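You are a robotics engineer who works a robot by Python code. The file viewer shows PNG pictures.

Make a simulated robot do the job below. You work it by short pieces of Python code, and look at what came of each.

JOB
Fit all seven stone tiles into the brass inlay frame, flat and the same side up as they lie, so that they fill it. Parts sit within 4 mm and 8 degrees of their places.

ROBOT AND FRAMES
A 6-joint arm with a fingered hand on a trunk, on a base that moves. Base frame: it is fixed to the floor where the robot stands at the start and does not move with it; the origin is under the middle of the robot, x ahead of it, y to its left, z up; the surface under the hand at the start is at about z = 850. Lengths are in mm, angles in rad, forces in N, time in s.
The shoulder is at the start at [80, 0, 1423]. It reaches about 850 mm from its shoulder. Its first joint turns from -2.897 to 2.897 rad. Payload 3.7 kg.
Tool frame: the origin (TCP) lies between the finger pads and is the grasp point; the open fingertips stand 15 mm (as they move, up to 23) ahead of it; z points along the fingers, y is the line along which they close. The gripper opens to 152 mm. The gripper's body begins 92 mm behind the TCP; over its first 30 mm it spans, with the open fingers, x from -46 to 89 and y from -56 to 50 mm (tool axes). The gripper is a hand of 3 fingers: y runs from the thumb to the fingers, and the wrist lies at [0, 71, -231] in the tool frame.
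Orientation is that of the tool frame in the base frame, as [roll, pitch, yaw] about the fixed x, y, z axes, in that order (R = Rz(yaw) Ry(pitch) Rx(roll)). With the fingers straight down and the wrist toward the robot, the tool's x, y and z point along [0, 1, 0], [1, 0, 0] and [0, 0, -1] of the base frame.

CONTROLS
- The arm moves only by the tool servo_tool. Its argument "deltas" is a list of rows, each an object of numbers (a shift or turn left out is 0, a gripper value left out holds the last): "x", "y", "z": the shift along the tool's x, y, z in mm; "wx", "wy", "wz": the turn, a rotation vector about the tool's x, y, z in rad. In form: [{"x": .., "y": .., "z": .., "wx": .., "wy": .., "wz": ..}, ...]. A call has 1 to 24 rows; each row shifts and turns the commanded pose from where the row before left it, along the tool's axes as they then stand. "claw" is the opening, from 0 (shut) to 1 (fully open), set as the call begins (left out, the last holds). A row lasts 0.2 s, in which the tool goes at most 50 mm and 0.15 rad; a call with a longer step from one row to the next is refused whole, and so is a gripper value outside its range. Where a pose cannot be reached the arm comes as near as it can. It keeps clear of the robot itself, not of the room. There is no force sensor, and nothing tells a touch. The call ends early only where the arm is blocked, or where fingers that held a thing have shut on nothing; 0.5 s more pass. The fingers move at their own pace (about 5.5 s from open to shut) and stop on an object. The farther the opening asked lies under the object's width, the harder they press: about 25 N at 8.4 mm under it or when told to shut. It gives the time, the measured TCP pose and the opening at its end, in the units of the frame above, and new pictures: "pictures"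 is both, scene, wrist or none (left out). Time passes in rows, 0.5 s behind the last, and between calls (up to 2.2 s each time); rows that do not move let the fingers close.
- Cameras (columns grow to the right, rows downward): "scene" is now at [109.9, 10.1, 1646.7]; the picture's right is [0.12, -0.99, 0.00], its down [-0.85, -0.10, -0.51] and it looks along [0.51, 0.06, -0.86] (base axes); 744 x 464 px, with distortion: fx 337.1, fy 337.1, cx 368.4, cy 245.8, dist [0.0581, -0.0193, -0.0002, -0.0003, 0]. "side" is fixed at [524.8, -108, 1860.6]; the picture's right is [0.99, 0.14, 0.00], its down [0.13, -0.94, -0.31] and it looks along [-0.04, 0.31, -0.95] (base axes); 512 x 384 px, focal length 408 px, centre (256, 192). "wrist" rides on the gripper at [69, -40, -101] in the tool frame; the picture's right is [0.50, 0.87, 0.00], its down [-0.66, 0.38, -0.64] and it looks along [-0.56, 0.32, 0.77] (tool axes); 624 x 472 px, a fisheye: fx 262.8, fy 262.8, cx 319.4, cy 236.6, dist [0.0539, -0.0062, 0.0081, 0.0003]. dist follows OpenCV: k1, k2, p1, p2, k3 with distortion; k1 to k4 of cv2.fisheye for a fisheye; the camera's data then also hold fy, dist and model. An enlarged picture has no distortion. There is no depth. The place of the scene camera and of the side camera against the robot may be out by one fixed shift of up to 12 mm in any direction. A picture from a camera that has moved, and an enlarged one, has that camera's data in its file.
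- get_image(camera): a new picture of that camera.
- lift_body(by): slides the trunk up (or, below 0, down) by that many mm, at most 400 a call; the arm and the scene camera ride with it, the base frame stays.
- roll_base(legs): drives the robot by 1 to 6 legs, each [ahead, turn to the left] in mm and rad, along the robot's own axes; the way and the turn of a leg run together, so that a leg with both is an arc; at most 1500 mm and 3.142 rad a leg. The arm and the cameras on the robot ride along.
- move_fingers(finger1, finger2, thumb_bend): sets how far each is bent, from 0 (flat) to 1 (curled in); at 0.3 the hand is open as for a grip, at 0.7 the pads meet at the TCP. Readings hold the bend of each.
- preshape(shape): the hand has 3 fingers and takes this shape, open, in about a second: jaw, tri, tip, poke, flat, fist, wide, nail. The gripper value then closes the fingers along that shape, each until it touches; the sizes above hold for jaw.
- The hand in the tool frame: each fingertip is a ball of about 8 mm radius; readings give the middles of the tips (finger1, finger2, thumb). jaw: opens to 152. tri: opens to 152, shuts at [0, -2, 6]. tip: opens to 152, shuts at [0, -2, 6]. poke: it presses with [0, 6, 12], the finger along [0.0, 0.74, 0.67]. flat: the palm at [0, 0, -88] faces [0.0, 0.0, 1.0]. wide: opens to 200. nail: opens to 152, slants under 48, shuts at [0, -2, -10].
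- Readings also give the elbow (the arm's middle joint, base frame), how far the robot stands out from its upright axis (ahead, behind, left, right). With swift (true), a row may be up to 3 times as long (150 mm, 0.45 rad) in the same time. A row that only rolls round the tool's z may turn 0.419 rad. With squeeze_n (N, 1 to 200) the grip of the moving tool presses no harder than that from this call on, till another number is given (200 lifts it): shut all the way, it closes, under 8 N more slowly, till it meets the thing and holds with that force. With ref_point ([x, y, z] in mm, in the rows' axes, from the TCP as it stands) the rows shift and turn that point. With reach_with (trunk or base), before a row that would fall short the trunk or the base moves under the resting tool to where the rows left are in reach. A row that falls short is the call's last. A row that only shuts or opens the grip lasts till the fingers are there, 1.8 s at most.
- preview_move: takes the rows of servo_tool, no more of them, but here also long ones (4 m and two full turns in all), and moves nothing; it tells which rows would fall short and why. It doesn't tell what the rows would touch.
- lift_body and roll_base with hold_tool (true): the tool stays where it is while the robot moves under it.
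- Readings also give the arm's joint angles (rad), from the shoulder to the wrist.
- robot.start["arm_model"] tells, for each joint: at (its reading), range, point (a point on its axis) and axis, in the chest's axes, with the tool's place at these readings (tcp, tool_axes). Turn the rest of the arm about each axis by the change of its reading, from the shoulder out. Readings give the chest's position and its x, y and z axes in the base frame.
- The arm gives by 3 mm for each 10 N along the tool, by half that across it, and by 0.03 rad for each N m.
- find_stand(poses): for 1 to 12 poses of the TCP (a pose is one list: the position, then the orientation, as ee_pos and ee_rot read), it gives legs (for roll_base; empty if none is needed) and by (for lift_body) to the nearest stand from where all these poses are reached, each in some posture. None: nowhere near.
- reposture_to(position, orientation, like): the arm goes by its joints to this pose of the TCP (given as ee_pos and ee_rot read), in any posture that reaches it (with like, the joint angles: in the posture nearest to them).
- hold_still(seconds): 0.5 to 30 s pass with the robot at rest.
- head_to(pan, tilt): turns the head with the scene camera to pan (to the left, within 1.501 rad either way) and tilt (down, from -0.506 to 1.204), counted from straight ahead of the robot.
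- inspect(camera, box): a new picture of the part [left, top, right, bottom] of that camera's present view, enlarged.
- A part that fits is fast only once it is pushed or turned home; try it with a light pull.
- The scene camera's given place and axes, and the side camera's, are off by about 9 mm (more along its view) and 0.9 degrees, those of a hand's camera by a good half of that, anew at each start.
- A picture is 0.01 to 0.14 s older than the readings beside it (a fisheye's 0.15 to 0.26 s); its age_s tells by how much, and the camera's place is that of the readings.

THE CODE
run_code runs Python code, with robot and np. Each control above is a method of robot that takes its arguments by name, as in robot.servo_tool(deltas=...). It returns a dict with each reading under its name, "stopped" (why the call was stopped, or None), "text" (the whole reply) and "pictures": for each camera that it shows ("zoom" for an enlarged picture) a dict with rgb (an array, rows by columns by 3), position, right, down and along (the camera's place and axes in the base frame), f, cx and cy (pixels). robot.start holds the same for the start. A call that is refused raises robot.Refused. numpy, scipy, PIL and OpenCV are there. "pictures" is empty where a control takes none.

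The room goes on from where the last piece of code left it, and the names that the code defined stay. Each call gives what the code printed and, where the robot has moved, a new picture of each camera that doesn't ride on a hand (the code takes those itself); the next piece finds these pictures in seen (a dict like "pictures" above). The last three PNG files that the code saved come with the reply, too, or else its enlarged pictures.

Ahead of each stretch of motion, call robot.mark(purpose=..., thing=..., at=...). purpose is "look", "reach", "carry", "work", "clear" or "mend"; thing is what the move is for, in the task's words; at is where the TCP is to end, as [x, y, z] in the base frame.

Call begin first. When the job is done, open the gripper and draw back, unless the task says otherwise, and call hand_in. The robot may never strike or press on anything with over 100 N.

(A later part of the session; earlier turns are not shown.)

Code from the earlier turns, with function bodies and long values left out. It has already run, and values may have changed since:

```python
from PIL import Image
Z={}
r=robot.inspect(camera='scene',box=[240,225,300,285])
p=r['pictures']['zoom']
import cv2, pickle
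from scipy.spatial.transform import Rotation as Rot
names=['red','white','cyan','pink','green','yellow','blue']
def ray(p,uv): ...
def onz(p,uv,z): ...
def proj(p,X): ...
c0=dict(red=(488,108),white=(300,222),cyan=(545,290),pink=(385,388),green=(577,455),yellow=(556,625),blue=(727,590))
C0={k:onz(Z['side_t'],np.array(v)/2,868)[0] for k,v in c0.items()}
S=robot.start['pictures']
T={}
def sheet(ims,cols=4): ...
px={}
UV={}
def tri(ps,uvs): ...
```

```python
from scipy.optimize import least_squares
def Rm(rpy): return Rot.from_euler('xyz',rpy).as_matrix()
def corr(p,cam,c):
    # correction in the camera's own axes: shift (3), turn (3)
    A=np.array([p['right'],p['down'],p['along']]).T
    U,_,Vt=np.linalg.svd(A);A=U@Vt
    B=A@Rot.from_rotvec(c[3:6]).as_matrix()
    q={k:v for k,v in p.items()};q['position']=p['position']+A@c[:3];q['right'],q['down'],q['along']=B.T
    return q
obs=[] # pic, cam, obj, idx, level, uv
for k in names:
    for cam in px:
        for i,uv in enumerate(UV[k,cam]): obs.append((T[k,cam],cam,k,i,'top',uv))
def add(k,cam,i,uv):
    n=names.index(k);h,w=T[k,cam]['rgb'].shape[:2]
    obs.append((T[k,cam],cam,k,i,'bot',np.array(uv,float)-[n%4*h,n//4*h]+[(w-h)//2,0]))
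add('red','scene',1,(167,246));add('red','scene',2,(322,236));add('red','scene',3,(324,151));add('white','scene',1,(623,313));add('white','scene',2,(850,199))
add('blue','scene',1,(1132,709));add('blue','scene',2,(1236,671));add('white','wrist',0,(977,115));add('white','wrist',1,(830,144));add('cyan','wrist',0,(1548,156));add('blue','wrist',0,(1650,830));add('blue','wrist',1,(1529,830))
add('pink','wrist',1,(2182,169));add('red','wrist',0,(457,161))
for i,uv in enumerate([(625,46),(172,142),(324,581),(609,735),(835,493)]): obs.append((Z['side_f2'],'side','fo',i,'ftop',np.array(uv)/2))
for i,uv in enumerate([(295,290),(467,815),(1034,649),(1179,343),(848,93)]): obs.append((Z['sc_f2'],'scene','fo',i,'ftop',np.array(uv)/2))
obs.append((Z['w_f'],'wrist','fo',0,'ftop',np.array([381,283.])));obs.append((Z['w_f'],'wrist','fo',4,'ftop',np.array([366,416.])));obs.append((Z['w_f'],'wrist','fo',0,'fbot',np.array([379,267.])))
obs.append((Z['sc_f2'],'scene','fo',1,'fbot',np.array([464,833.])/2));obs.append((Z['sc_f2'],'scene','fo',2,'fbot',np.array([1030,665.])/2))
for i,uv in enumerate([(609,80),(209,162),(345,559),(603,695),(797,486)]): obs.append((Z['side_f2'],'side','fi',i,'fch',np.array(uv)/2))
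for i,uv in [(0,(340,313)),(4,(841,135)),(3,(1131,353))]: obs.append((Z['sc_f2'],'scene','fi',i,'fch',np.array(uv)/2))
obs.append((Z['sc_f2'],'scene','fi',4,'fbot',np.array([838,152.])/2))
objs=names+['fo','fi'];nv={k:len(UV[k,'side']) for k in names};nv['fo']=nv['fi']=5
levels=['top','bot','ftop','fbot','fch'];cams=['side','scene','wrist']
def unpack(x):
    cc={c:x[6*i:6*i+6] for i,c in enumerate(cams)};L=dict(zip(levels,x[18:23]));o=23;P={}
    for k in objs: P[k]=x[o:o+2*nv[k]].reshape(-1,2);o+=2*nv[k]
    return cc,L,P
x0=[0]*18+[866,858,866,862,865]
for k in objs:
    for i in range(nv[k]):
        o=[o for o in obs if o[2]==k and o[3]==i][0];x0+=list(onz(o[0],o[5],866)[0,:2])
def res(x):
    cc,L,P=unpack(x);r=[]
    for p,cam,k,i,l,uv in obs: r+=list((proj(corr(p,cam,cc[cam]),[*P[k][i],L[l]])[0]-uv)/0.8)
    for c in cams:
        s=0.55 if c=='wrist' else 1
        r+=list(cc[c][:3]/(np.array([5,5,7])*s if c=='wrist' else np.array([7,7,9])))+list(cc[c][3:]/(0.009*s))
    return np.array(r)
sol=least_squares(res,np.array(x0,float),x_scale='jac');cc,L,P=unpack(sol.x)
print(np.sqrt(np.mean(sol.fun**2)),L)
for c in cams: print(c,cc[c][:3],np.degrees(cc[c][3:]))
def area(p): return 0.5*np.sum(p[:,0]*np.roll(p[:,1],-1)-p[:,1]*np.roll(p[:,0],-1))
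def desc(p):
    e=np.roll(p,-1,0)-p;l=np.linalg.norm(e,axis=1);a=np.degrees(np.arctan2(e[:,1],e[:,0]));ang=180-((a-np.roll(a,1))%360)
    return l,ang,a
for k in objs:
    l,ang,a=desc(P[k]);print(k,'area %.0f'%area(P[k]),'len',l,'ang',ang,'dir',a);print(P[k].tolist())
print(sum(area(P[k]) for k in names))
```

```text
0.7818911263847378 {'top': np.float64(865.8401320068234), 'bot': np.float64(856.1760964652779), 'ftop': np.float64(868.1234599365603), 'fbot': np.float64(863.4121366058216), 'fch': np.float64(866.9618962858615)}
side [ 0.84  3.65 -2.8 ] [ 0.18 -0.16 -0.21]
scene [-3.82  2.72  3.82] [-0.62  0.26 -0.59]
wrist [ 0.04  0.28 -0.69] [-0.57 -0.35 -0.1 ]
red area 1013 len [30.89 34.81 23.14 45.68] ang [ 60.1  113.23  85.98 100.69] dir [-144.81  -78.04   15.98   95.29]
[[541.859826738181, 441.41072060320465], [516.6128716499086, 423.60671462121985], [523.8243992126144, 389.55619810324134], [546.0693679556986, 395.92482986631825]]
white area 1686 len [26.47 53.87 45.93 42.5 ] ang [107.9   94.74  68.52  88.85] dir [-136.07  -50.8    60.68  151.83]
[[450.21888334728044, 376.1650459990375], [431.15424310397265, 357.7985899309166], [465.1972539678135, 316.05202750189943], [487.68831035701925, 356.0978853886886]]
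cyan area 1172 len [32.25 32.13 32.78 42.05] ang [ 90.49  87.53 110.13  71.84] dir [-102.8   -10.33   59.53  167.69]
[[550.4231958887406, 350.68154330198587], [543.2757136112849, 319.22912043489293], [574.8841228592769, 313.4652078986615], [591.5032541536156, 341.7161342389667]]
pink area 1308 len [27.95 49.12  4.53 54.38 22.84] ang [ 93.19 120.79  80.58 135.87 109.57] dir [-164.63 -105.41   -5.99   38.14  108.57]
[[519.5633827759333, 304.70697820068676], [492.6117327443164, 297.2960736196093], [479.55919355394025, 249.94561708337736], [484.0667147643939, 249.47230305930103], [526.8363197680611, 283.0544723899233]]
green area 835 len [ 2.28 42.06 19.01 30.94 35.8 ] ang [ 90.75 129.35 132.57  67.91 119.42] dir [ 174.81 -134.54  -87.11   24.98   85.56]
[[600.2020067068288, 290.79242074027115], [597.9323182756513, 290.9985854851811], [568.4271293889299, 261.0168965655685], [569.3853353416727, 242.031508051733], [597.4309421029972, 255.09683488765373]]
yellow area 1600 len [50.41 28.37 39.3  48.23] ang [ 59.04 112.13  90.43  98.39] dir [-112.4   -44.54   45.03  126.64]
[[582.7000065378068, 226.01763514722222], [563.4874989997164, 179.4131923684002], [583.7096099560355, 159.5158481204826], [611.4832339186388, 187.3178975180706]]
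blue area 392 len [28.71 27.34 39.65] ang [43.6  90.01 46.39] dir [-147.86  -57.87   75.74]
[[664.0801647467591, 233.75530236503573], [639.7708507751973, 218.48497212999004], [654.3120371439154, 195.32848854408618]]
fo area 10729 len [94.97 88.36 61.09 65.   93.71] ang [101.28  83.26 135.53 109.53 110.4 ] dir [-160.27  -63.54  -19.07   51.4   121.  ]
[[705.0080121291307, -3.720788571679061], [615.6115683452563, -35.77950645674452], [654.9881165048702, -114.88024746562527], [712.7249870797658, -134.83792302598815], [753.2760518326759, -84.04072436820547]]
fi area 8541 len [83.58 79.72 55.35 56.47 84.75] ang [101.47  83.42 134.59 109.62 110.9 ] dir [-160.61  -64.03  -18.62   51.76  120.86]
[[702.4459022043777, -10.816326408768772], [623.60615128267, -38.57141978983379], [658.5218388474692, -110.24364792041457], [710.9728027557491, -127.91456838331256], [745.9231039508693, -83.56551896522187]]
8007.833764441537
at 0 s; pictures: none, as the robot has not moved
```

```python
from scipy.optimize import minimize
def R2(a): return np.array([[np.cos(a),-np.sin(a)],[np.sin(a),np.cos(a)]])
def cen(p):
    q=np.roll(p,-1,0);c=p[:,0]*q[:,1]-p[:,1]*q[:,0];return ((p+q)*c[:,None]).sum(0)/(3*c.sum())
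def nrm(p):
    e=np.roll(p,-1,0)-p;e=e/np.linalg.norm(e,axis=1)[:,None];return np.stack([e[:,1],-e[:,0]],1)
def offs(p,d):
    n=nrm(p);h=(n*p).sum(1)+d
    return np.array([np.linalg.solve(np.array([n[i-1],n[i]]),[h[i-1],h[i]]) for i in range(len(p))])
n=nrm(P['fo']);print('rim widths',[(np.dot(n[i],P['fo'][i]-P['fi'][i]).round(2),np.dot(n[i],P['fo'][i]-P['fi'][(i+1)%5]).round(2)) for i in range(5)])
FI=offs(P['fo'],-5.9)
def sep(a,b):
    return max((((b[None]-a[:,None])*nrm(a)[:,None]).sum(2).min(1)).max(),(((a[None]-b[:,None])*nrm(b)[:,None]).sum(2).min(1)).max())
def wallgap(F,a): return -(((a[None]-F[:,None])*nrm(F)[:,None]).sum(2))
# tile edge, frame edge, start along the frame edge
asg=dict(pink=(3,2,0.5),cyan=(1,3,24),white=(0,4,34),red=(2,4,61),green=(4,0,47.5),blue=(0,1,4.5),yellow=(2,1,34))
def layout(P,FI):
    SH={k:P[k]-cen(P[k]) for k in names};x0=[]
    for k in names:
        i,j,s=asg[k];a=np.radians(desc(FI)[2][j]-desc(P[k])[2][i]);a=(a+np.pi)%(2*np.pi)-np.pi
        e=FI[(j+1)%5]-FI[j];e/=np.linalg.norm(e)
        x0+=list(FI[j]+e*s-nrm(FI)[j]*0.8-R2(a)@SH[k][i])+[a*30]
    def polys(x): return {k:SH[k]@R2(x[3*i+2]/30).T+x[3*i:3*i+2] for i,k in enumerate(names)}
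    Q=polys(np.array(x0));pairs=[]
    for i,a in enumerate(names):
        for b in names[i+1:]:
            if sep(Q[a],Q[b])<6:
                best=max([(((Q[v]-Q[u][e])@nrm(Q[u])[e]).min()-(10 if desc(Q[u])[0][e]<8 else 0),u,v,e) for u,v in((a,b),(b,a)) for e in range(len(Q[u]))]);pairs.append(best[1:])
    def gaps(x):
        Q=polys(x);return np.concatenate([wallgap(FI,Q[k]).ravel() for k in names]+[(Q[v]-Q[u][e])@nrm(Q[u])[e] for u,v,e in pairs])
    s=minimize(lambda x:np.log(np.exp(-gaps(x)/0.25).sum()),x0,method='BFGS')
    return polys(s.x),{k:s.x[3*i+2]/30 for i,k in enumerate(names)},np.sort(gaps(s.x))
G,TURN,g=layout(P,FI);print(g[:55]);print({k:round(np.degrees(v),1) for k,v in TURN.items()})
COL=dict(red=(190,50,40),white=(235,235,235),cyan=(70,200,200),pink=(250,160,190),green=(50,140,70),yellow=(245,215,90),blue=(60,90,220))
def draw(Q,F,c,s=6,size=900,circ=()):
    im=np.full((size,size,3),70,np.uint8);f=lambda p:np.round((np.atleast_2d(p)-c)*[s,-s]+size/2).astype(np.int32)
    if F is not None:
        cv2.fillPoly(im,[f(offs(F,6))],(200,170,70));cv2.fillPoly(im,[f(F)],(30,30,30))
    for k,p in Q.items():
        cv2.fillPoly(im,[f(p)],COL[k],cv2.LINE_AA)
        for i in range(len(p)):
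            m=(p[i]+p[(i+1)%len(p)])/2-nrm(p)[i]*3;cv2.putText(im,str(i),tuple(int(v) for v in f(m)[0]+[-5,5]),0,0.5,(0,0,0),1,cv2.LINE_AA)
    for q,r in circ: cv2.circle(im,tuple(int(v) for v in f(q)[0]),int(r*s),(255,0,255),2,cv2.LINE_AA)
    return im
Image.fromarray(draw(G,FI,cen(FI))).save('a.png')
Image.fromarray(robot.inspect(camera='side',box=[195,15,255,80])['pictures']['zoom']['rgb']).save('b.png')
Image.fromarray(sheet([robot.inspect(camera='wrist',box=b)['pictures']['zoom']['rgb'] for b in([110,110,200,200],[440,110,530,200],[280,285,360,365])],3)).save('c.png')
sd=corr(S['side'],'side',cc['side']);sc=corr(S['scene'],'scene',cc['scene'])
print('table',onz(sc,[(184,199),(457,146),(541,292),(330,347)],850),onz(sd,[(154,115),(208,383),(327,77)],850))
print('shelf corner rays',onz(sc,[(2,70),(16,84),(590,0)],1400),onz(sd,[(303,0),(325,70),(441,383)],1400))
```

```text
rim widths [(np.float64(5.81), np.float64(5.33)), (np.float64(5.91), np.float64(5.23)), (np.float64(5.54), np.float64(5.97)), (np.float64(5.69), np.float64(6.04)), (np.float64(6.06), np.float64(5.85))]
[ 0.48  0.49  0.5   0.5   0.51  0.52  0.52  0.53  0.54  0.55  0.56  0.56  0.56  0.59  0.59  0.6   0.6   0.62  0.64  0.65  0.66  0.68  0.69  0.71  0.71  0.71
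  0.73  0.74  0.77  0.79  0.81  0.82  0.82  0.83  0.84  0.88  0.88  0.89  0.89  0.89  0.89  0.95  0.97  1.01  1.04  1.11  1.5   2.93  4.05  4.41  4.48  4.55
  4.99 16.16 20.6 ]
{'red': np.float64(104.4), 'white': np.float64(-102.6), 'cyan': np.float64(61.4), 'pink': np.float64(-57.3), 'green': np.float64(114.3), 'yellow': np.float64(-109.3), 'blue': np.float64(84.1)}
table [[ 654.32  614.41  850.  ]
 [ 983.79 -173.2   850.  ]
 [ 494.69 -379.26  850.  ]
 [ 290.39  118.8   850.  ]] [[ 160.74  405.7   850.  ]
 [ 434.17 -244.72  850.  ]
 [ 628.22  598.49  850.  ]]
shelf corner rays [[ 419.57  460.89 1400.  ]
 [ 399.28  431.05 1400.  ]
 [ 680.72 -223.42 1400.  ]] [[ 527.68  334.24 1400.  ]
 [ 569.2   222.71 1400.  ]
 [ 722.42 -137.85 1400.  ]]
at 0 s; pictures: a.png, b.png, c.png
```

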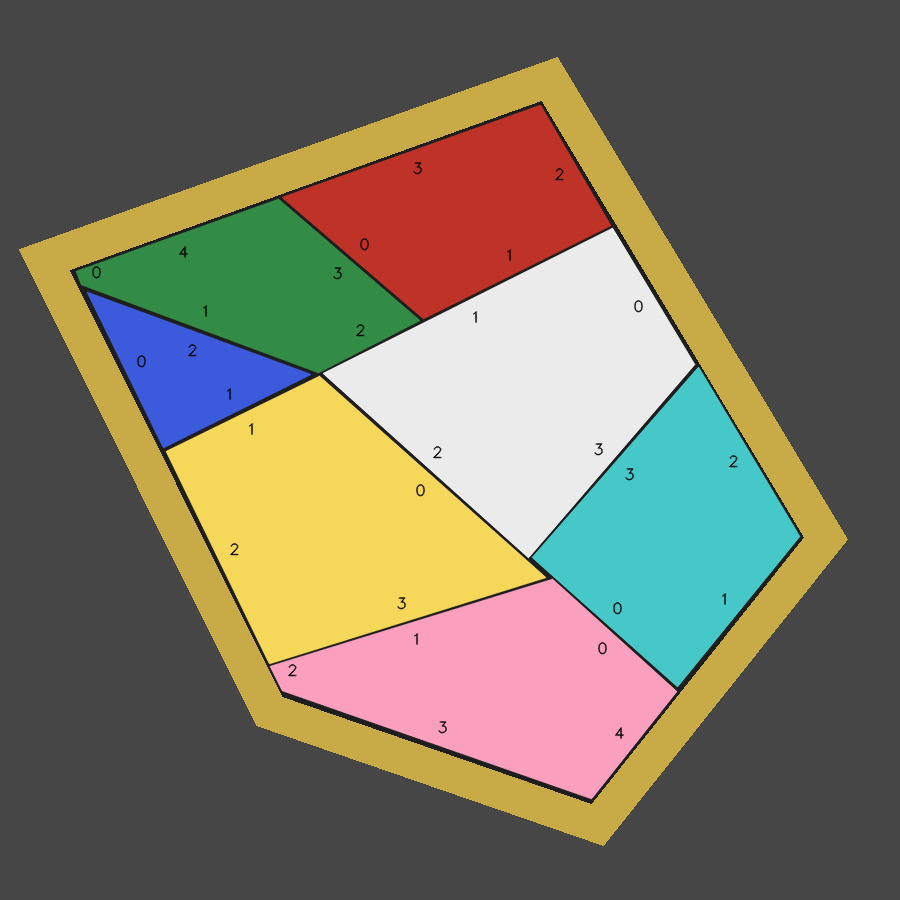

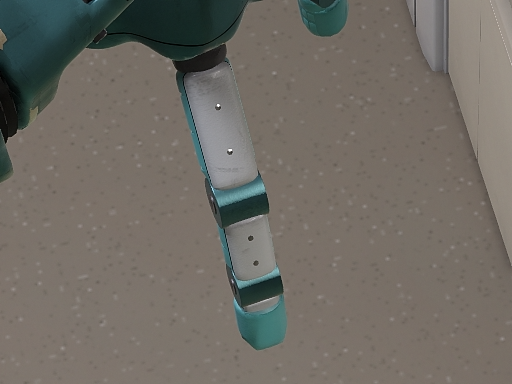

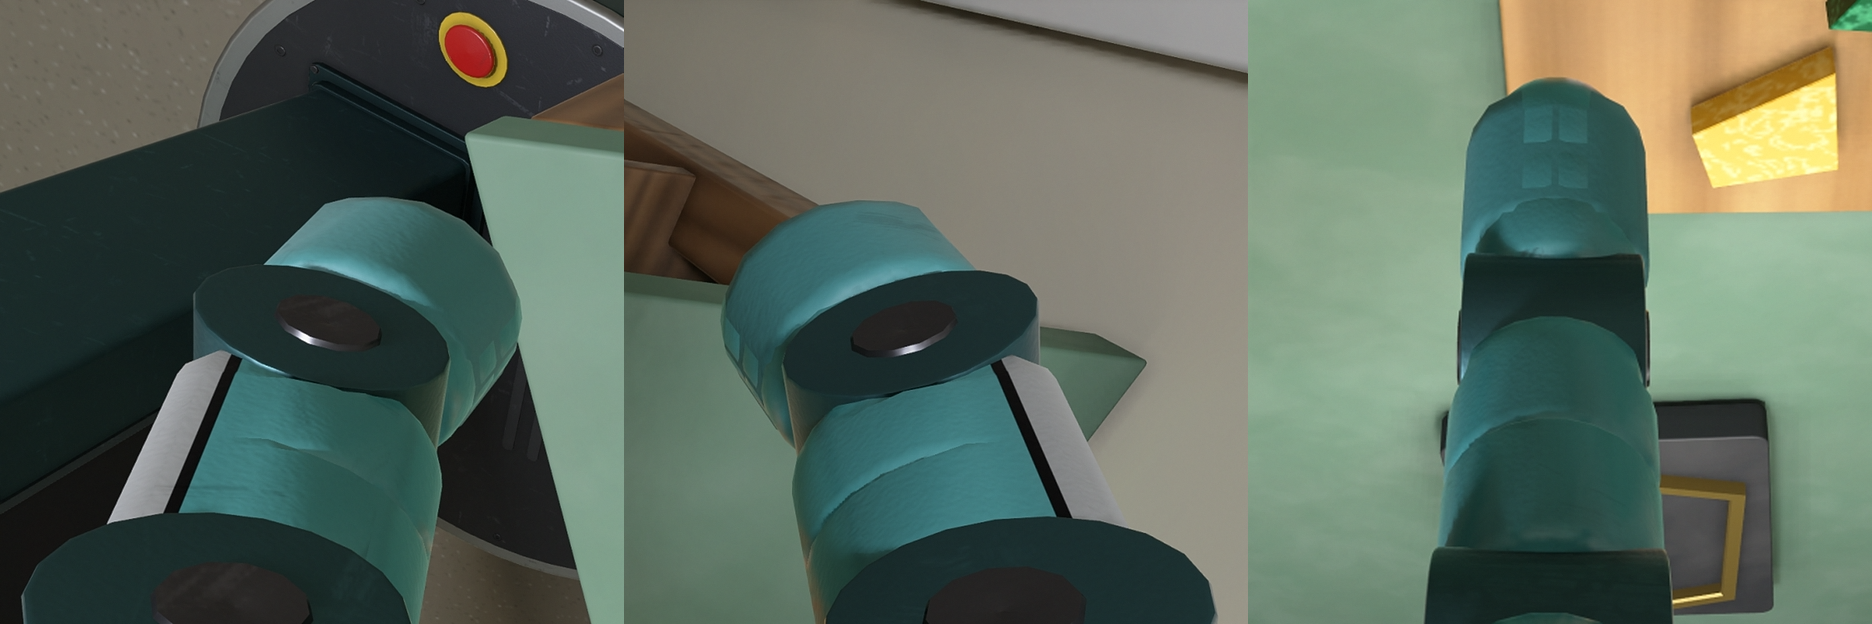

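```python
Z['u1']=robot.inspect(camera='scene',box=[380,270,580,390])['pictures']['zoom']
Z['u2']=robot.inspect(camera='wrist',box=[130,40,330,160])['pictures']['zoom']
Z['u3']=robot.inspect(camera='side',box=[30,190,260,370])['pictures']['zoom']
for k,f in zip(('u1','u2','u3'),'abc'): Image.fromarray((255*(Z[k]['rgb']/255.)**0.6).astype(np.uint8)).save(f+'.png')
poses=[[533,412,880,3.1416,0,y] for y in(-2.2,-0.8,0.6)]+[[715,-80,880,3.1416,0,y] for y in(-3.0,-1.6,-0.2)]
print(robot.find_stand(poses=poses)['text'])
```

```text
legs: None
by: None
at 0 s; pictures: scene, side, a.png, b.png, c.png
```

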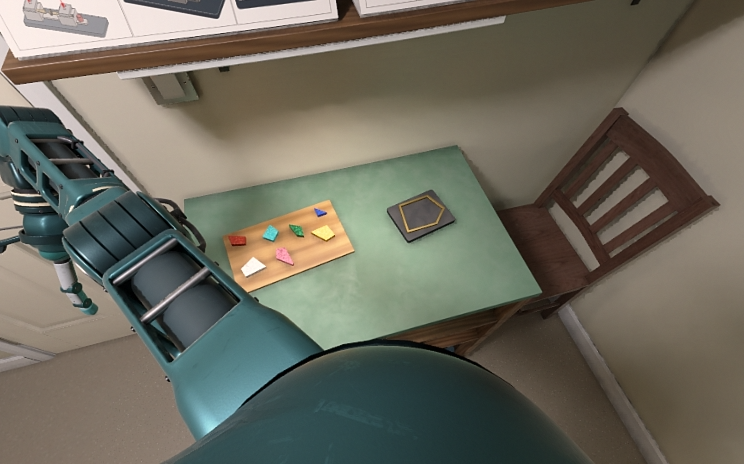

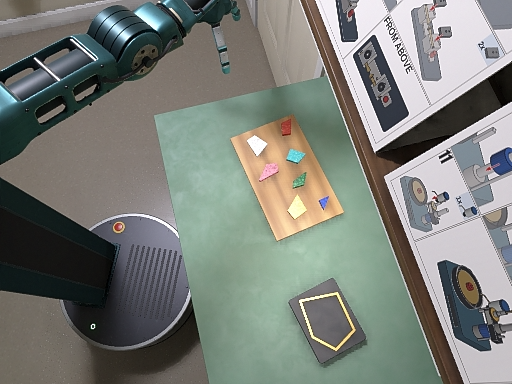

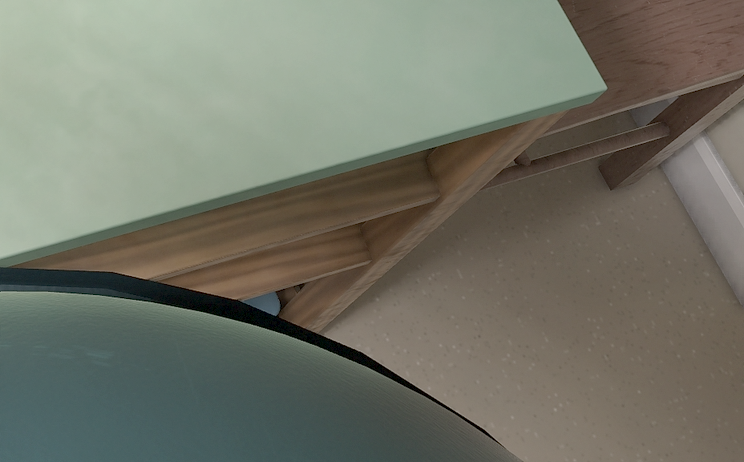

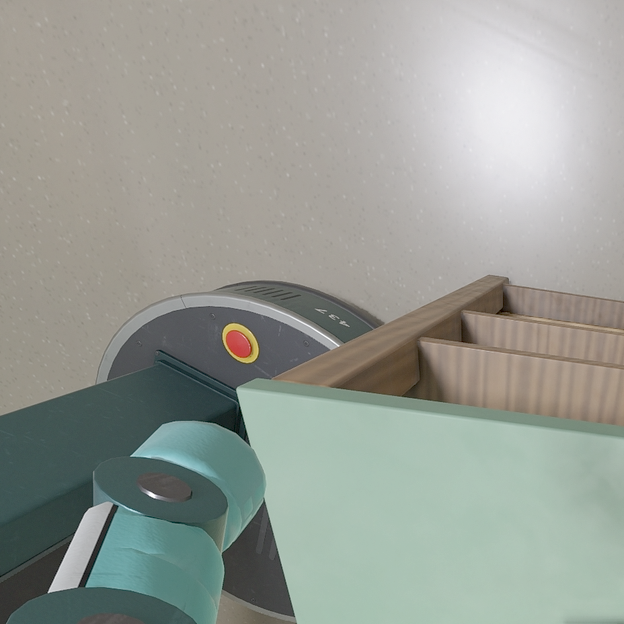

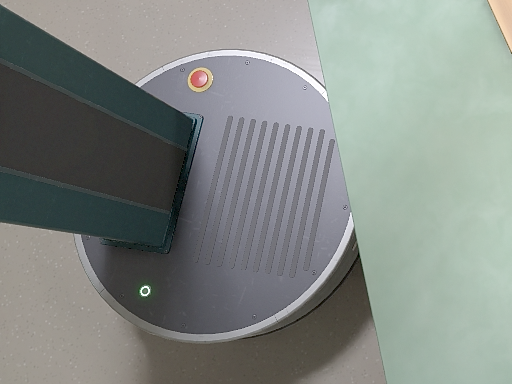

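```python
AM=robot.start['arm_model'];JI=[0,1,3,4,5,6]
AP=np.array(AM['point']);AA=np.array(AM['axis']);AT=np.array(AM['at']);AR=np.array(AM['range'])
def rod(a,t):
    K=np.array([[0,-a[2],a[1]],[a[2],0,-a[0]],[-a[1],a[0],0]]);return np.eye(3)+np.sin(t)*K+(1-np.cos(t))*K@K
def fk(q):
    R=np.eye(3);t=np.zeros(3);pts=[];axs=[]
    for j,i in enumerate(JI):
        a=AA[i]/np.linalg.norm(AA[i]);pts.append(R@AP[i]+t);axs.append(R@a)
        r=rod(a,q[j]-AT[i]);t=t+R@(AP[i]-r@AP[i]);R=R@r
    return R@np.array(AM['tcp'])+t,R@np.array(AM['tool_axes']).T,np.array(pts),np.array(axs)
def ik(p,R,q0,it=60):
    q=np.array(q0,float)
    for _ in range(it):
        x,Rr,pts,axs=fk(q);e=np.r_[p-x,300*Rot.from_matrix(R@Rr.T).as_rotvec()]
        if np.linalg.norm(e)<0.05: break
        J=np.vstack([np.cross(axs,x-pts).T,300*axs.T]);dq=J.T@np.linalg.solve(J@J.T+25*np.eye(6),e)
        dq*=min(1,0.3/np.abs(dq).max());q=np.clip(q+dq,AR[JI,0],AR[JI,1])
    return q,np.linalg.norm(e)
def down(yaw): return Rm([np.pi,0,yaw])
def tochest(p,R,st):
    x,y,h,z=st;B=Rm([0,0,h]);return B.T@(np.array(p)-[x,y,z]),B.T@R
def scan(p,st,step=15):
    out=[]
    b=np.arctan2(p[1]-st[1]-80*np.sin(st[2]),p[0]-st[0]-80*np.cos(st[2]))
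    for d in range(-180,181,step):
        y=-np.pi/2+b+np.radians(d)
        q,e=ik(*tochest(p,down(y),st),[-(b-st[2]),0.9,1.0,0,-1.0,0],80)
        out.append((d,y,q,e))
    return out
print(down(-np.pi/2))
for st in [(0,0,0,1424),(0,0,0,1250),(35,0,0,1200)]:
    for nm,p in [('red',[533,412,875]),('yellow',[587,190,875]),('frame',[690,-70,885])]:
        print(st,nm,[d for d,y,q,e in scan(p,st) if e<1])
for d,y,q,e in scan([500,190,875],(0,0,0,1250)): print(d,round(y,2),q,round(e,1),fk(q)[2][2]+[0,0,1250])
# shelf: front top edge seen by two cameras
def plane(p,uvs):
    d=ray(p,uvs);n=np.cross(d[0],d[1]);n/=np.linalg.norm(n);return n,n@p['position']
n1,h1=plane(sc,[(100,58),(400,15)]);n2,h2=plane(sd,[(312,20),(448,375)])
for y in(400,0): print('shelf',np.linalg.solve(np.array([n1,n2,[0,1,0]]),[h1,h2,y]))
```

```text
[[ 0. -1. -0.]
 [-1. -0. -0.]
 [ 0.  0. -1.]]
(0, 0, 0, 1424) red []
(0, 0, 0, 1424) yellow [-60, -45, -30, -15, 15, 30, 45, 60]
(0, 0, 0, 1424) frame []
(0, 0, 0, 1250) red [-60, -45, -30, -15, 15, 30, 45, 60]
(0, 0, 0, 1250) yellow [-105, -90, -75, -60, -45, -30, -15, 15, 30, 45, 60, 75, 90, 105]
(0, 0, 0, 1250) frame [-60, -45, -30, -15, 15, 30, 45, 60]
(35, 0, 0, 1200) red [-90, -75, -60, -45, -30, -15, 15, 30, 45, 60, 75, 90]
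(35, 0, 0, 1200) yellow [-75, -60, -45, -30, -15, 15, 30, 45, 60, 75]
(35, 0, 0, 1200) frame [-105, -90, -75, -60, -45, -30, -15, 15, 30, 45, 60, 75, 90, 105]
-180 -4.29 [-0.05  0.84  2.02  1.79 -2.01  1.21] 563.4 [ 356.92   14.54 1048.07]
-165 -4.03 [-0.53  0.86  1.39 -0.46 -2.01 -0.56] 346.9 [ 322.29  142.78 1053.76]
-150 -3.76 [-0.55  0.84  1.27 -0.61 -2.01 -0.88] 256.8 [ 316.6   143.53 1047.47]
-135 -3.5 [-0.56  0.79  1.27 -0.73 -2.01 -1.16] 192.2 [ 307.24  141.51 1035.68]
-120 -3.24 [-0.57  0.74  1.33 -0.81 -2.01 -1.42] 135.5 [ 295.67  137.07 1021.32]
-105 -2.98 [-0.57  0.68  1.42 -0.84 -2.01 -1.65] 82.3 [ 283.07  131.13 1006.77]
-90 -2.72 [-0.58  0.62  1.52 -0.82 -2.01 -1.86] 32.0 [270.68 124.38 993.55]
-75 -2.45 [-0.58  0.57  1.62 -0.77 -1.97 -2.07] 0.0 [259.57 117.08 982.33]
-60 -2.19 [-0.57  0.53  1.7  -0.67 -1.86 -2.27] 0.0 [250.16 108.48 972.72]
-45 -1.93 [-0.55  0.49  1.78 -0.54 -1.76 -2.48] 0.0 [242.88  98.9  964.87]
-30 -1.67 [-0.51  0.46  1.84 -0.38 -1.68 -2.69] 0.0 [238.25  89.1  959.09]
-15 -1.41 [-0.47  0.44  1.87 -0.2  -1.63 -2.91] 0.0 [236.68  79.8  955.55]
0 -1.15 [-0.43  0.43  1.88 -0.   -1.62  3.  ] 44.0 [239.11  71.95 954.82]
15 -0.88 [-0.38  0.44  1.87  0.2  -1.63  2.91] 0.0 [243.44  64.88 955.55]
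30 -0.62 [-0.34  0.46  1.84  0.38 -1.68  2.69] 0.0 [251.48  59.94 959.09]
45 -0.36 [-0.3   0.49  1.78  0.54 -1.76  2.48] 0.0 [261.91  56.95 964.87]
60 -0.1 [-0.28  0.53  1.7   0.67 -1.86  2.27] 0.0 [273.91  56.1  972.72]
75 0.16 [-0.27  0.57  1.62  0.77 -1.97  2.07] 0.0 [286.59  57.5  982.33]
90 0.42 [-0.27  0.62  1.52  0.82 -2.01  1.86] 31.9 [299.41  61.03 993.54]
105 0.69 [-0.28  0.68  1.42  0.84 -2.01  1.65] 82.2 [ 312.65   65.89 1006.76]
120 0.95 [-0.28  0.74  1.33  0.81 -2.01  1.42] 135.4 [ 325.41   71.45 1021.31]
135 1.21 [-0.29  0.79  1.27  0.73 -2.01  1.16] 192.1 [ 336.38   77.22 1035.67]
150 1.47 [-0.3   0.84  1.27  0.61 -2.01  0.88] 256.6 [ 344.07   82.93 1047.47]
165 1.73 [-0.32  0.86  1.39  0.46 -2.01  0.57] 346.6 [ 347.26   87.71 1053.77]
180 2.0 [-0.05  0.84  2.02  1.79 -2.01  1.21] 563.4 [ 356.92   14.54 1048.07]
shelf [ 515.7   400.   1366.08]
shelf [ 685.87    0.   1371.72]
at 0 s; pictures: none, as the robot has not moved
```

```python
def dmax(D,zc,z=882,elb=0.25):
    q=np.array([0,0.9,1.0,0.1,-1.2,2.9]);best=None
    for d in range(10,181,5):
        q,e=ik(np.array([80+D,0,z-zc]),down(-np.pi/2+np.radians(d)),q,60)
        if e>0.5 or q[2]<elb: break
        best=d
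    return best
Ds=[400,450,480,510,540,570,590,610,630,650]
print('zc',Ds)
for zc in(1424,1380,1340,1300,1260,1220,1180,1140): print(zc,[dmax(D,zc) for D in Ds])
for e in(0.035,0.1,0.2,0.3,0.4,0.5,0.7): 
    x,R,pts,axs=fk([0,1.3,e,0,-1,0]);print(e,np.linalg.norm(pts[4]-pts[1]))
nt=np.array([0.922,0.388,0])
print('leg foot R',onz(corr(Z['u1'],'scene',cc['scene']),[(320,333),(566,112)],0)@nt,onz(corr(Z['u1'],'scene',cc['scene']),[(566,112)],810)@nt)
w=corr(Z['u2'],'wrist',cc['wrist']);print('leg foot L',onz(w,[(487,275),(509,277)],0),onz(w,[(487,275),(509,277)],0)@nt,'top corner',onz(w,[(236,390)],850),onz(w,[(236,390)],850)@nt)
```

```text
zc [400, 450, 480, 510, 540, 570, 590, 610, 630, 650]
1424 [115, 180, 120, 95, 70, 40, 10, None, None, None]
1380 [100, 110, 155, 115, 90, 65, 45, 20, None, None]
1340 [85, 95, 105, 135, 105, 80, 60, 45, 15, None]
1300 [75, 85, 95, 105, 115, 90, 75, 55, 35, None]
1260 [65, 75, 85, 90, 110, 100, 85, 65, 50, 25]
1220 [None, None, 75, 80, 95, 105, 90, 75, 55, 40]
1180 [None, None, None, None, 85, 115, 95, 80, 60, 45]
1140 [None, None, None, None, None, 90, 100, 80, 65, 45]
0.035 604.1854364393778
0.1 605.8135392006516
0.2 607.0898857569362
0.3 606.874570440721
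0.4 605.168158886819
0.5 601.9751352377268
0.7 591.1667450584055
leg foot R [324.36 507.68] [309.5]
leg foot L [[166.37 407.27   0.  ]
 [199.38 423.18   0.  ]] [311.42 348.02] top corner [[161.65 406.39 850.  ]] [306.72]
at 0 s; pictures: none, as the robot has not moved
```

```python
from scipy.optimize import fsolve, linprog
FD=np.array([[0.866,0.5,0],[-0.866,0.5,0],[0,-1,0]])
def near(p,x):
    e=np.roll(p,-1,0)-p;l=np.linalg.norm(e,axis=1);s=((x-p)*e).sum(1)/l;sc_=np.clip(s,0,l)
    c=p+e*(sc_/l)[:,None];d=np.linalg.norm(x-c,axis=1);i=np.argmin(d-1e-6*np.minimum(s,l-s))
    sg=1 if (((x-p)*nrm(p)).sum(1)>0).any() else -1
    return sg*d[i],c[i],i,min(s[i],l[i]-s[i])
def fric(cs,ns):
    lo,hi=0,3.
    for _ in range(10):
        m=(lo+hi)/2;A=[]
        for c,n in zip(cs,ns):
            for s in(1,-1):
                f=-n+s*m*np.array([-n[1],n[0]]);A.append([f[0],f[1],c[0]*f[1]-c[1]*f[0],1])
        r=linprog(np.zeros(6),A_eq=np.array(A).T,b_eq=[0,0,0,1],A_ub=-np.kron(np.eye(3),[1,1]),b_ub=[-0.2]*3,bounds=(0,None))
        if r.status==0: hi=m
        else: lo=m
    return hi
def grasp(p,yaw,rho=7.8,mu=True):
    u=(FD@down(yaw).T)[:,:2];c=cen(p)
    s=least_squares(lambda x:[near(p,x[:2]+x[2]*v)[0]-rho for v in u],[*c,25]).x
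    tips=s[:2]+s[2]*u;N=[near(p,t) for t in tips];ns=np.array([(t-n[1])/rho for t,n in zip(tips,N)])
    return dict(c=s[:2],r=s[2],tips=tips,edges=[int(n[2]) for n in N],corner=np.array([n[3] for n in N]),off=np.degrees(np.arcsin(np.clip(u[:,0]*ns[:,1]-u[:,1]*ns[:,0],-1,1))),mu=fric([n[1]-c for n in N],ns) if mu else None,dc=np.linalg.norm(s[:2]-c),yaw=yaw)
sh=np.array([105,0])
for k in names:
    b0=np.arctan2(*(cen(P[k])-sh)[::-1]);b1=np.arctan2(*(cen(G[k])-sh)[::-1]);dl=np.degrees(TURN[k]-b1+b0)
    print(k,'D',np.linalg.norm(cen(P[k])-sh).round(),np.linalg.norm(cen(G[k])-sh).round(),'delta',dl.round())
    for d in range(0,120,6):
        g=grasp(P[k],-np.pi/2+b0+np.radians(d))
        if g['corner'].min()>2 and g['mu']<0.6: print('  d',d,d-120,'yaw %.0f r %.1f'%(np.degrees(g['yaw']),g['r']),g['edges'],g['corner'].round(1),'off',g['off'].round(),'mu %.2f dc %.1f'%(g['mu'],g['dc']))
```

```text
red D 595.0 584.0 delta 151.0
  d 0 -120 yaw -46 r 24.3 [2, 1, 3] [ 9.1  5.9 15.8] off [  2.  28. -39.] mu 0.30 dc 4.1
  d 6 -114 yaw -40 r 24.7 [2, 1, 3] [ 5.   7.6 12.9] off [ -4.  22. -45.] mu 0.47 dc 4.0
  d 48 -72 yaw 2 r 23.5 [3, 1, 0] [12.3 14.9  7.6] off [ 33. -20.  33.] mu 0.56 dc 6.5
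  d 54 -66 yaw 8 r 23.2 [3, 1, 0] [12.8 16.2 11.6] off [ 27. -26.  27.] mu 0.36 dc 4.8
  d 60 -60 yaw 14 r 23.2 [3, 1, 0] [13.3 12.5 15.3] off [ 21. -32.  21.] mu 0.18 dc 3.6
  d 66 -54 yaw 20 r 23.5 [3, 1, 0] [13.8  8.7 11.4] off [ 15. -38.  15.] mu 0.21 dc 3.2
  d 72 -48 yaw 26 r 24.0 [3, 1, 0] [14.4  4.9  7.3] off [  9. -44.   9.] mu 0.35 dc 4.0
  d 108 -12 yaw 62 r 24.3 [3, 2, 1] [21.3  6.1  2.6] off [-27.  14.  40.] mu 0.47 dc 5.6
  d 114 -6 yaw 68 r 24.2 [3, 2, 1] [18.5 10.1  4.3] off [-33.   8.  34.] mu 0.32 dc 4.7
white D 498.0 598.0 delta -52.0
  d 18 -102 yaw -27 r 29.3 [2, 1, 3] [10.2 10.8 18.9] off [28. 37. -1.] mu 0.59 dc 4.1
  d 24 -96 yaw -21 r 28.4 [2, 1, 3] [14.5 13.  20.2] off [22. 31. -7.] mu 0.42 dc 3.1
  d 30 -90 yaw -15 r 27.8 [2, 1, 3] [18.5 15.1 17.1] off [ 16.  25. -13.] mu 0.26 dc 2.3
  d 36 -84 yaw -9 r 27.5 [2, 1, 3] [22.4 17.1 14. ] off [ 10.  19. -19.] mu 0.11 dc 2.0
  d 42 -78 yaw -3 r 27.6 [2, 1, 3] [19.6 19.2 10.9] off [  4.  13. -25.] mu 0.12 dc 2.2
  d 48 -72 yaw 3 r 27.9 [2, 1, 3] [15.7 21.2  7.8] off [ -2.   7. -31.] mu 0.27 dc 2.9
  d 54 -66 yaw 9 r 28.6 [2, 1, 3] [11.6 23.3  4.6] off [ -8.   1. -37.] mu 0.43 dc 3.8
  d 102 -18 yaw 57 r 34.5 [3, 1, 0] [2.1 3.9 5.9] off [ 35. -47. -13.] mu 0.52 dc 1.5
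cyan D 567.0 625.0 delta 105.0
  d 0 -120 yaw -54 r 27.7 [1, 0, 3] [4.3 7.2 4.4] off [-16.  11.  42.] mu 0.51 dc 2.5
  d 72 -48 yaw 18 r 27.6 [2, 1, 3] [14.3  3.8  3.6] off [-18.  32. -30.] mu 0.31 dc 1.3
  d 78 -42 yaw 24 r 27.6 [2, 1, 3] [9.6 7.8 2.7] off [-24.  26. -36.] mu 0.48 dc 0.9
pink D 487.0 600.0 delta -12.0
  d 0 -120 yaw -55 r 25.9 [3, 1, 4] [27.1  2.7  6.7] off [ 33.   9. -17.] mu 0.21 dc 7.7
  d 6 -114 yaw -49 r 25.7 [3, 1, 4] [23.2  3.4  2.6] off [ 27.   3. -23.] mu 0.06 dc 9.6
  d 36 -84 yaw -19 r 24.9 [3, 1, 0] [13.3 17.4  4.8] off [ -3. -27.  34.] mu 0.07 dc 7.6
  d 42 -78 yaw -13 r 24.8 [3, 1, 0] [13.3 21.9  9.3] off [ -9. -33.  28.] mu 0.05 dc 5.4
  d 48 -72 yaw -7 r 25.0 [3, 1, 0] [13.4 22.6 13.9] off [-15. -39.  22.] mu 0.21 dc 3.9
  d 54 -66 yaw -1 r 25.6 [3, 1, 0] [13.5 17.9  9.3] off [-21. -45.  16.] mu 0.38 dc 3.9
  d 60 -60 yaw 5 r 26.4 [3, 1, 0] [13.5 12.9  4.3] off [-27. -51.  10.] mu 0.55 dc 5.7
green D 548.0 552.0 delta 147.0
  d 0 -120 yaw -61 r 21.1 [3, 1, 4] [14.3 10.5 17.1] off [ 26. -13. -33.] mu 0.14 dc 3.1
  d 6 -114 yaw -55 r 21.3 [3, 1, 4] [10.5 10.4 13.2] off [ 20. -19. -39.] mu 0.32 dc 4.2
  d 12 -108 yaw -49 r 21.8 [3, 1, 4] [ 6.5 10.4  9.2] off [ 14. -25. -45.] mu 0.50 dc 6.0
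  d 102 -18 yaw 41 r 21.7 [4, 3, 1] [ 7.2  5.1 10.6] off [-15.  44.   5.] mu 0.33 dc 6.6
  d 108 -12 yaw 47 r 21.2 [4, 3, 1] [11.1  9.1 10.5] off [-21.  38.  -1.] mu 0.16 dc 4.7
  d 114 -6 yaw 53 r 21.0 [4, 3, 1] [15.  12.9 10.5] off [-27.  32.  -7.] mu 0.04 dc 3.4
yellow D 517.0 569.0 delta -79.0
  d 18 -102 yaw -50 r 28.2 [2, 0, 3] [ 4.6 13.5 13.7] off [35. -2. -3.] mu 0.32 dc 5.1
  d 24 -96 yaw -44 r 27.7 [2, 0, 3] [ 8.3 12.  17.9] off [29. -8. -9.] mu 0.17 dc 3.7
  d 30 -90 yaw -38 r 27.5 [2, 0, 3] [11.9 10.5 22. ] off [ 23. -14. -15.] mu 0.04 dc 2.4
  d 36 -84 yaw -32 r 27.7 [2, 0, 3] [15.5  9.  22.2] off [ 17. -20. -21.] mu 0.20 dc 1.4
  d 42 -78 yaw -26 r 28.1 [2, 0, 3] [19.1  7.4 18.1] off [ 11. -26. -27.] mu 0.35 dc 1.6
  d 48 -72 yaw -20 r 28.9 [2, 0, 3] [16.3  5.8 13.7] off [  5. -32. -33.] mu 0.52 dc 2.9
blue D 589.0 541.0 delta 112.0
  d 72 -48 yaw 4 r 16.8 [2, 1, 0] [17.   7.3 11.7] off [12. -1. 29.] mu 0.46 dc 2.3
  d 78 -42 yaw 10 r 16.5 [2, 1, 0] [18.1  9.5 13.9] off [ 6. -7. 23.] mu 0.25 dc 2.0
  d 84 -36 yaw 16 r 16.3 [2, 1, 0] [19.2 11.6 12.8] off [  0. -13.  17.] mu 0.04 dc 1.9
  d 90 -30 yaw 22 r 16.4 [2, 1, 0] [19.3 13.6 10.7] off [ -6. -19.  11.] mu 0.16 dc 2.1
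  d 96 -24 yaw 28 r 16.6 [2, 1, 0] [18.2 11.5  8.6] off [-12. -25.   5.] mu 0.37 dc 2.4
  d 102 -18 yaw 34 r 17.1 [2, 1, 0] [17.1  9.2  6.3] off [-18. -31.  -1.] mu 0.59 dc 2.8
at 0 s; pictures: none, as the robot has not moved
```

```python
def ik_an(p,R):
    # p,R in chest axes -> by numeric ik from a good seed
    b=np.arctan2(p[1],p[0]-80);yaw=np.arctan2(R[1,0],R[0,0]);d=(yaw+np.pi/2-b)%(2*np.pi)
    return ik(p,R,[-b,0.9,1.1,0.7*np.sin(d),-1.5,np.clip(np.pi-d,-2.9,2.9)],80)
from functools import lru_cache
ZC=list(range(1160,1441,20))
@lru_cache(None)
def okz(D,d):
    o=[]
    for zc in ZC:
        p=np.array([80.+D,0,882-zc]);R=down(-np.pi/2+np.radians(d))
        if np.linalg.norm(p+R@[0,71,-231]-[80,0,0])>600: continue
        q,e=ik_an(p,R)
        if e<0.5 and q[4]>-1.95 and abs(q[5])<2.93 and fk(q)[2][2][2]+zc>955: o.append(zc)
    return o
def grasps(p,yaw,rho=7.8):
    u=(FD@down(yaw).T)[:,:2];c=cen(p);g=np.arange(-14,14.1,1.0);C=c+np.stack(np.meshgrid(g,g),-1).reshape(-1,2)
    n=nrm(p);h=(n*p).sum(1)+rho;e=np.roll(p,-1,0)-p;l=np.linalg.norm(e,axis=1)
    Rr=[];E=[];CO=[];CP=[];OF=[]
    for v in u:
        dn=n@v;t=np.where(dn>1e-6,(h-C@n.T)/np.where(dn>1e-6,dn,1),1e9);i=t.argmin(1);r=t.min(1)
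        cp=C+r[:,None]*v-rho*n[i];s=((cp-p[i])*e[i]).sum(1)/l[i]
        Rr.append(r);E.append(i);CO.append(np.minimum(s,l[i]-s));CP.append(cp);OF.append(np.degrees(np.arccos(dn[i])))
    Rr,E,CO,OF=[np.array(a).T for a in(Rr,E,CO,OF)];CP=np.stack(CP,1)
    ok=(CO.min(1)>5.5)&(Rr.min(1)>11)&(OF.max(1)<52)
    idx=np.where(ok)[0];best=None
    g2=np.r_[-200,-100,-60,np.arange(-40,41,2.),60,100,200];X=c+np.stack(np.meshgrid(g2,g2),-1).reshape(-1,2)
    for j in idx:
        bc=np.linalg.solve(np.vstack([CP[j].T,np.ones(3)]),[*c,1])
        if bc.min()<0.0: continue
        f=X[:,None]-CP[j][None];f/=np.linalg.norm(f,axis=2)[...,None];cs=-(f*n[E[j]]).sum(2);f*=np.sign(cs)[...,None];cs=np.abs(cs)
        cr=f[...,0]*np.roll(f[...,1],-1,1)-f[...,1]*np.roll(f[...,0],-1,1);good=(cr>0.1).all(1)|(cr<-0.1).all(1)
        if not good.any(): continue
        mu=np.tan(np.arccos(cs[good].min(1).max()));sc_=mu+0.004*np.ptp(Rr[j])-0.01*min(CO[j].min(),10)
        if best is None or sc_<best[0]: best=(sc_,dict(mu=mu,c=C[j],r=Rr[j],edges=E[j],corner=CO[j],off=OF[j],bc=bc.min(),yaw=yaw))
    return best and best[1]
wrap=lambda a:(a+180)%360-180
for k in names:
    b0=np.arctan2(*(cen(P[k])-sh)[::-1]);b1=np.arctan2(*(cen(G[k])-sh)[::-1]);dl=np.degrees(TURN[k]-b1+b0)
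    D0,D1=int(np.linalg.norm(cen(P[k])-sh)),int(np.linalg.norm(cen(G[k])-sh));print(k,D0,D1,dl.round())
    for d in range(0,120,6):
        g=grasps(P[k],-np.pi/2+b0+np.radians(d))
        if g and g['mu']<0.42:
            s=''
            for dd in(d-120,d,wrap(d+120)):
                a=okz(D0,abs(dd));b=okz(D1,abs(int(wrap(dd+dl)))) if a else None
                if a and b: s+=' | %d>%d z %d-%d, %d-%d'%(dd,wrap(dd+dl),a[0],a[-1],b[0],b[-1])
            print('  d',d,'mu %.2f'%g['mu'],g['edges'],'r',g['r'].round(),'co %.1f off %.0f bc %.2f'%(g['corner'].min(),g['off'].max(),g['bc']),s)
```

```text
red 594 584 151.0
  d 0 mu 0.12 [2 1 3] r [20. 28. 20.] co 6.1 off 39 bc 0.18 
  d 48 mu 0.19 [3 1 0] r [21. 26. 20.] co 5.6 off 33 bc 0.02  | -72>79 z 1160-1280, 1160-1280
  d 54 mu 0.03 [3 1 0] r [21. 26. 25.] co 9.1 off 27 bc 0.25  | -66>85 z 1160-1300, 1160-1240
  d 60 mu 0.04 [3 1 0] r [26. 21. 19.] co 13.2 off 32 bc 0.19  | -60>91 z 1160-1320, 1160-1220
  d 66 mu 0.05 [3 1 0] r [30. 16. 20.] co 5.5 off 38 bc 0.20  | -54>97 z 1160-1340, 1160-1160
  d 72 mu 0.32 [3 1 0] r [28. 20. 17.] co 6.1 off 44 bc 0.17 
  d 78 mu 0.41 [3 2 0] r [12. 21. 39.] co 5.7 off 44 bc 0.19 
  d 84 mu 0.23 [3 2 0] r [12. 19. 39.] co 6.2 off 38 bc 0.12 
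  d 90 mu 0.15 [3 2 0] r [11. 24. 36.] co 5.5 off 32 bc 0.19 
  d 96 mu 0.07 [3 2 0] r [12. 29. 31.] co 5.7 off 26 bc 0.29 
  d 102 mu 0.02 [3 2 0] r [13. 35. 25.] co 7.9 off 21 bc 0.23 
  d 108 mu 0.04 [3 2 0] r [16. 42. 18.] co 6.1 off 27 bc 0.14 
  d 114 mu 0.13 [3 2 1] r [24. 20. 23.] co 9.0 off 34 bc 0.14 
white 498 597 -52.0
  d 0 mu 0.24 [2 0 3] r [28. 45. 15.] co 6.2 off 46 bc 0.20  | 120>67 z 1360-1380, 1160-1280
  d 6 mu 0.22 [2 0 3] r [35. 39. 12.] co 6.6 off 40 bc 0.19  | 126>73 z 1360-1360, 1160-1260
  d 24 mu 0.26 [2 1 3] r [22. 23. 36.] co 9.3 off 31 bc 0.07  | 24>-28 z 1220-1440, 1160-1380
  d 30 mu 0.08 [2 1 3] r [22. 20. 38.] co 10.3 off 25 bc 0.09  | 30>-22 z 1220-1440, 1160-1380
  d 36 mu 0.03 [2 1 3] r [30. 25. 30.] co 11.0 off 19 bc 0.30  | 36>-16 z 1220-1440, 1160-1380
  d 42 mu 0.02 [2 1 3] r [29. 32. 22.] co 11.5 off 25 bc 0.18  | 42>-10 z 1220-1440, 1320-1380
  d 48 mu 0.15 [2 1 3] r [31. 33. 20.] co 8.9 off 31 bc 0.11 
  d 54 mu 0.35 [2 1 3] r [24. 34. 24.] co 8.5 off 37 bc 0.24 
  d 60 mu 0.02 [2 1 0] r [44. 17. 24.] co 7.1 off 29 bc 0.14  | 60>7 z 1200-1440, 1400-1400
  d 66 mu 0.02 [2 1 0] r [36. 13. 34.] co 9.9 off 23 bc 0.22  | 66>13 z 1200-1440, 1180-1380
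  d 72 mu 0.04 [2 1 0] r [28. 16. 43.] co 8.5 off 26 bc 0.21  | 72>19 z 1220-1440, 1160-1380
  d 78 mu 0.09 [2 1 0] r [20. 22. 49.] co 5.9 off 32 bc 0.23  | 78>25 z 1260-1440, 1160-1380
  d 84 mu 0.31 [2 1 0] r [26. 21. 44.] co 7.9 off 38 bc 0.17  | 84>31 z 1280-1440, 1160-1360
  d 90 mu 0.26 [3 1 0] r [26. 37. 23.] co 5.6 off 47 bc 0.21  | -30>-82 z 1220-1440, 1160-1200 | 90>37 z 1300-1440, 1160-1360
  d 96 mu 0.27 [3 1 0] r [32. 31. 23.] co 10.7 off 41 bc 0.20  | -24>-76 z 1220-1440, 1160-1240 | 96>43 z 1320-1420, 1160-1340
  d 102 mu 0.38 [3 1 0] r [34. 32. 29.] co 5.8 off 47 bc 0.30  | -18>-70 z 1220-1440, 1160-1260 | 102>49 z 1340-1400, 1160-1340
cyan 567 625 105.0
  d 0 mu 0.24 [1 0 3] r [32. 17. 23.] co 5.6 off 42 bc 0.13 
  d 6 mu 0.08 [1 0 3] r [32. 19. 21.] co 7.7 off 36 bc 0.23 
  d 12 mu 0.05 [1 0 3] r [28. 16. 27.] co 10.0 off 30 bc 0.15 
  d 18 mu 0.06 [1 0 3] r [21. 19. 33.] co 8.3 off 34 bc 0.22 
  d 24 mu 0.07 [2 0 3] r [18. 40. 19.] co 5.5 off 30 bc 0.23  | -96>8 z 1200-1260, 1340-1340
  d 30 mu 0.03 [2 0 3] r [25. 34. 16.] co 9.8 off 24 bc 0.24  | -90>14 z 1180-1280, 1160-1320
  d 36 mu 0.02 [2 0 3] r [32. 27. 12.] co 11.3 off 25 bc 0.16  | -84>20 z 1160-1300, 1160-1320
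  d 42 mu 0.04 [2 0 3] r [39. 19. 14.] co 8.2 off 31 bc 0.25  | -78>26 z 1160-1320, 1160-1320
  d 48 mu 0.21 [2 0 3] r [36. 20. 21.] co 5.5 off 37 bc 0.11  | -72>32 z 1160-1340, 1160-1300
  d 54 mu 0.41 [2 0 3] r [37. 23. 14.] co 6.3 off 43 bc 0.15  | -66>38 z 1160-1360, 1160-1280
  d 60 mu 0.19 [2 1 3] r [16. 20. 34.] co 5.8 off 44 bc 0.23  | -60>44 z 1160-1380, 1160-1280
  d 66 mu 0.08 [2 1 3] r [18. 22. 33.] co 10.1 off 38 bc 0.26  | -54>50 z 1160-1380, 1160-1240
  d 72 mu 0.09 [2 1 3] r [21. 29. 26.] co 10.2 off 32 bc 0.28  | -48>56 z 1160-1400, 1160-1220
  d 78 mu 0.12 [2 1 3] r [20. 32. 22.] co 5.8 off 36 bc 0.16  | -42>62 z 1160-1400, 1160-1180
  d 84 mu 0.37 [2 1 3] r [20. 29. 27.] co 5.6 off 42 bc 0.14 
  d 90 mu 0.21 [2 1 0] r [34. 11. 27.] co 9.9 off 41 bc 0.09 
  d 96 mu 0.23 [2 1 0] r [28. 11. 33.] co 8.7 off 42 bc 0.18 
  d 102 mu 0.24 [2 1 0] r [23. 11. 38.] co 6.8 off 48 bc 0.19 
pink 486 600 -12.0
  d 0 mu 0.03 [3 1 4] r [20. 18. 43.] co 10.0 off 33 bc 0.13 
  d 6 mu 0.01 [3 1 4] r [18. 29. 27.] co 9.8 off 27 bc 0.14 
  d 12 mu 0.16 [3 1 4] r [16. 33. 22.] co 9.2 off 29 bc 0.00 
  d 18 mu 0.32 [3 1 4] r [14. 35. 21.] co 8.3 off 35 bc 0.00 
  d 30 mu 0.26 [3 1 0] r [31. 17. 20.] co 9.5 off 40 bc 0.05  | 30>18 z 1240-1440, 1160-1380
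  d 36 mu 0.08 [3 1 0] r [30. 19. 19.] co 11.0 off 34 bc 0.01  | 36>24 z 1220-1440, 1160-1380
  d 42 mu 0.01 [3 1 0] r [24. 22. 28.] co 12.1 off 33 bc 0.26  | 42>30 z 1220-1440, 1160-1360
  d 48 mu 0.02 [3 1 0] r [17. 23. 38.] co 9.4 off 39 bc 0.05  | -72>-83 z 1240-1440, 1160-1180 | 48>36 z 1220-1440, 1160-1360
  d 54 mu 0.15 [3 1 0] r [20. 28. 31.] co 10.0 off 45 bc 0.20  | -66>-77 z 1220-1440, 1160-1220 | 54>42 z 1220-1440, 1160-1340
  d 60 mu 0.34 [3 1 0] r [21. 31. 31.] co 5.6 off 51 bc 0.14  | -60>-71 z 1200-1440, 1160-1260 | 60>48 z 1200-1440, 1160-1340
  d 108 mu 0.30 [4 3 1] r [36. 35. 18.] co 5.9 off 45 bc 0.30  | -12>-23 z 1320-1440, 1160-1380
  d 114 mu 0.17 [4 3 1] r [40. 26. 18.] co 9.4 off 39 bc 0.22 
green 548 551 147.0
  d 0 mu 0.02 [3 1 4] r [25. 18. 21.] co 12.8 off 33 bc 0.22 
  d 6 mu 0.09 [3 1 4] r [26. 18. 21.] co 8.2 off 39 bc 0.08 
  d 12 mu 0.33 [3 1 4] r [24. 20. 23.] co 6.2 off 45 bc 0.09  | -108>39 z 1260-1280, 1160-1440
  d 60 mu 0.26 [3 2 1] r [25. 15. 20.] co 6.0 off 47 bc 0.00  | -60>87 z 1160-1400, 1200-1340
  d 66 mu 0.07 [4 2 1] r [23. 30. 17.] co 6.4 off 41 bc 0.23  | -54>93 z 1160-1420, 1220-1320
  d 72 mu 0.14 [4 2 1] r [25. 28. 14.] co 7.6 off 38 bc 0.30  | -48>99 z 1160-1420, 1240-1300
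  d 78 mu 0.25 [4 2 1] r [27. 26. 12.] co 7.3 off 44 bc 0.22  | -42>105 z 1160-1440, 1260-1280
  d 102 mu 0.28 [4 3 1] r [21. 23. 21.] co 5.6 off 44 bc 0.12  | 102>-110 z 1260-1300, 1260-1260
  d 108 mu 0.17 [4 3 1] r [21. 21. 22.] co 9.9 off 38 bc 0.15  | 108>-104 z 1260-1280, 1260-1280
  d 114 mu 0.05 [4 3 1] r [21. 20. 22.] co 9.9 off 32 bc 0.20 
yellow 517 568 -79.0
  d 0 mu 0.03 [1 0 3] r [23. 16. 41.] co 8.8 off 36 bc 0.11 
  d 6 mu 0.10 [1 0 3] r [18. 16. 45.] co 5.6 off 42 bc 0.00 
  d 12 mu 0.31 [1 0 3] r [22. 15. 43.] co 5.7 off 48 bc 0.13  | 12>-67 z 1300-1440, 1160-1360
  d 18 mu 0.23 [2 0 3] r [22. 34. 24.] co 8.9 off 35 bc 0.14  | 18>-61 z 1220-1440, 1160-1380
  d 24 mu 0.03 [2 0 3] r [17. 37. 24.] co 8.5 off 29 bc 0.06  | 24>-55 z 1200-1440, 1160-1380
  d 30 mu 0.02 [2 0 3] r [28. 28. 25.] co 12.6 off 23 bc 0.28  | 30>-49 z 1200-1440, 1160-1400
  d 36 mu 0.02 [2 0 3] r [37. 21. 25.] co 13.8 off 21 bc 0.22  | 36>-43 z 1200-1440, 1160-1400
  d 42 mu 0.14 [2 0 3] r [39. 20. 21.] co 9.4 off 27 bc 0.04  | 42>-37 z 1200-1440, 1160-1420
  d 48 mu 0.31 [2 0 3] r [38. 21. 27.] co 5.8 off 33 bc 0.12  | 48>-31 z 1180-1440, 1160-1420
  d 54 mu 0.20 [2 1 3] r [11. 35. 32.] co 7.6 off 39 bc 0.05  | 54>-25 z 1180-1440, 1160-1420
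  d 60 mu 0.26 [2 1 3] r [14. 40. 27.] co 6.7 off 45 bc 0.11  | 60>-19 z 1180-1440, 1160-1440
  d 90 mu 0.26 [2 1 0] r [35. 16. 26.] co 9.6 off 46 bc 0.08  | 90>10 z 1280-1400, 1340-1440
  d 96 mu 0.27 [2 1 0] r [30. 19. 33.] co 8.8 off 43 bc 0.13  | -24>-103 z 1200-1440, 1220-1220 | 96>16 z 1300-1380, 1160-1440
  d 102 mu 0.04 [3 1 0] r [22. 43. 23.] co 6.2 off 34 bc 0.12  | -18>-97 z 1220-1440, 1200-1260 | 102>22 z 1300-1380, 1160-1440
  d 108 mu 0.02 [3 1 0] r [28. 37. 23.] co 10.1 off 28 bc 0.31  | -12>-91 z 1300-1440, 1180-1280 | 108>28 z 1320-1360, 1160-1420
  d 114 mu 0.02 [3 1 0] r [35. 30. 18.] co 10.3 off 30 bc 0.26  | 114>34 z 1340-1340, 1160-1420
blue 588 541 112.0
  d 72 mu 0.37 [2 1 0] r [12. 20. 20.] co 6.4 off 29 bc 0.24  | -48>63 z 1160-1360, 1160-1420
  d 78 mu 0.17 [2 1 0] r [13. 23. 15.] co 8.0 off 23 bc 0.10  | -42>69 z 1160-1360, 1160-1400
  d 84 mu 0.07 [2 1 0] r [18. 16. 15.] co 10.3 off 17 bc 0.27  | -36>75 z 1160-1380, 1180-1380
  d 90 mu 0.10 [2 1 0] r [13. 14. 23.] co 7.5 off 19 bc 0.06  | -30>81 z 1160-1380, 1200-1380
  d 96 mu 0.27 [2 1 0] r [13. 16. 22.] co 6.4 off 25 bc 0.05  | -24>87 z 1160-1400, 1220-1360
at 0 s; pictures: none, as the robot has not moved
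```

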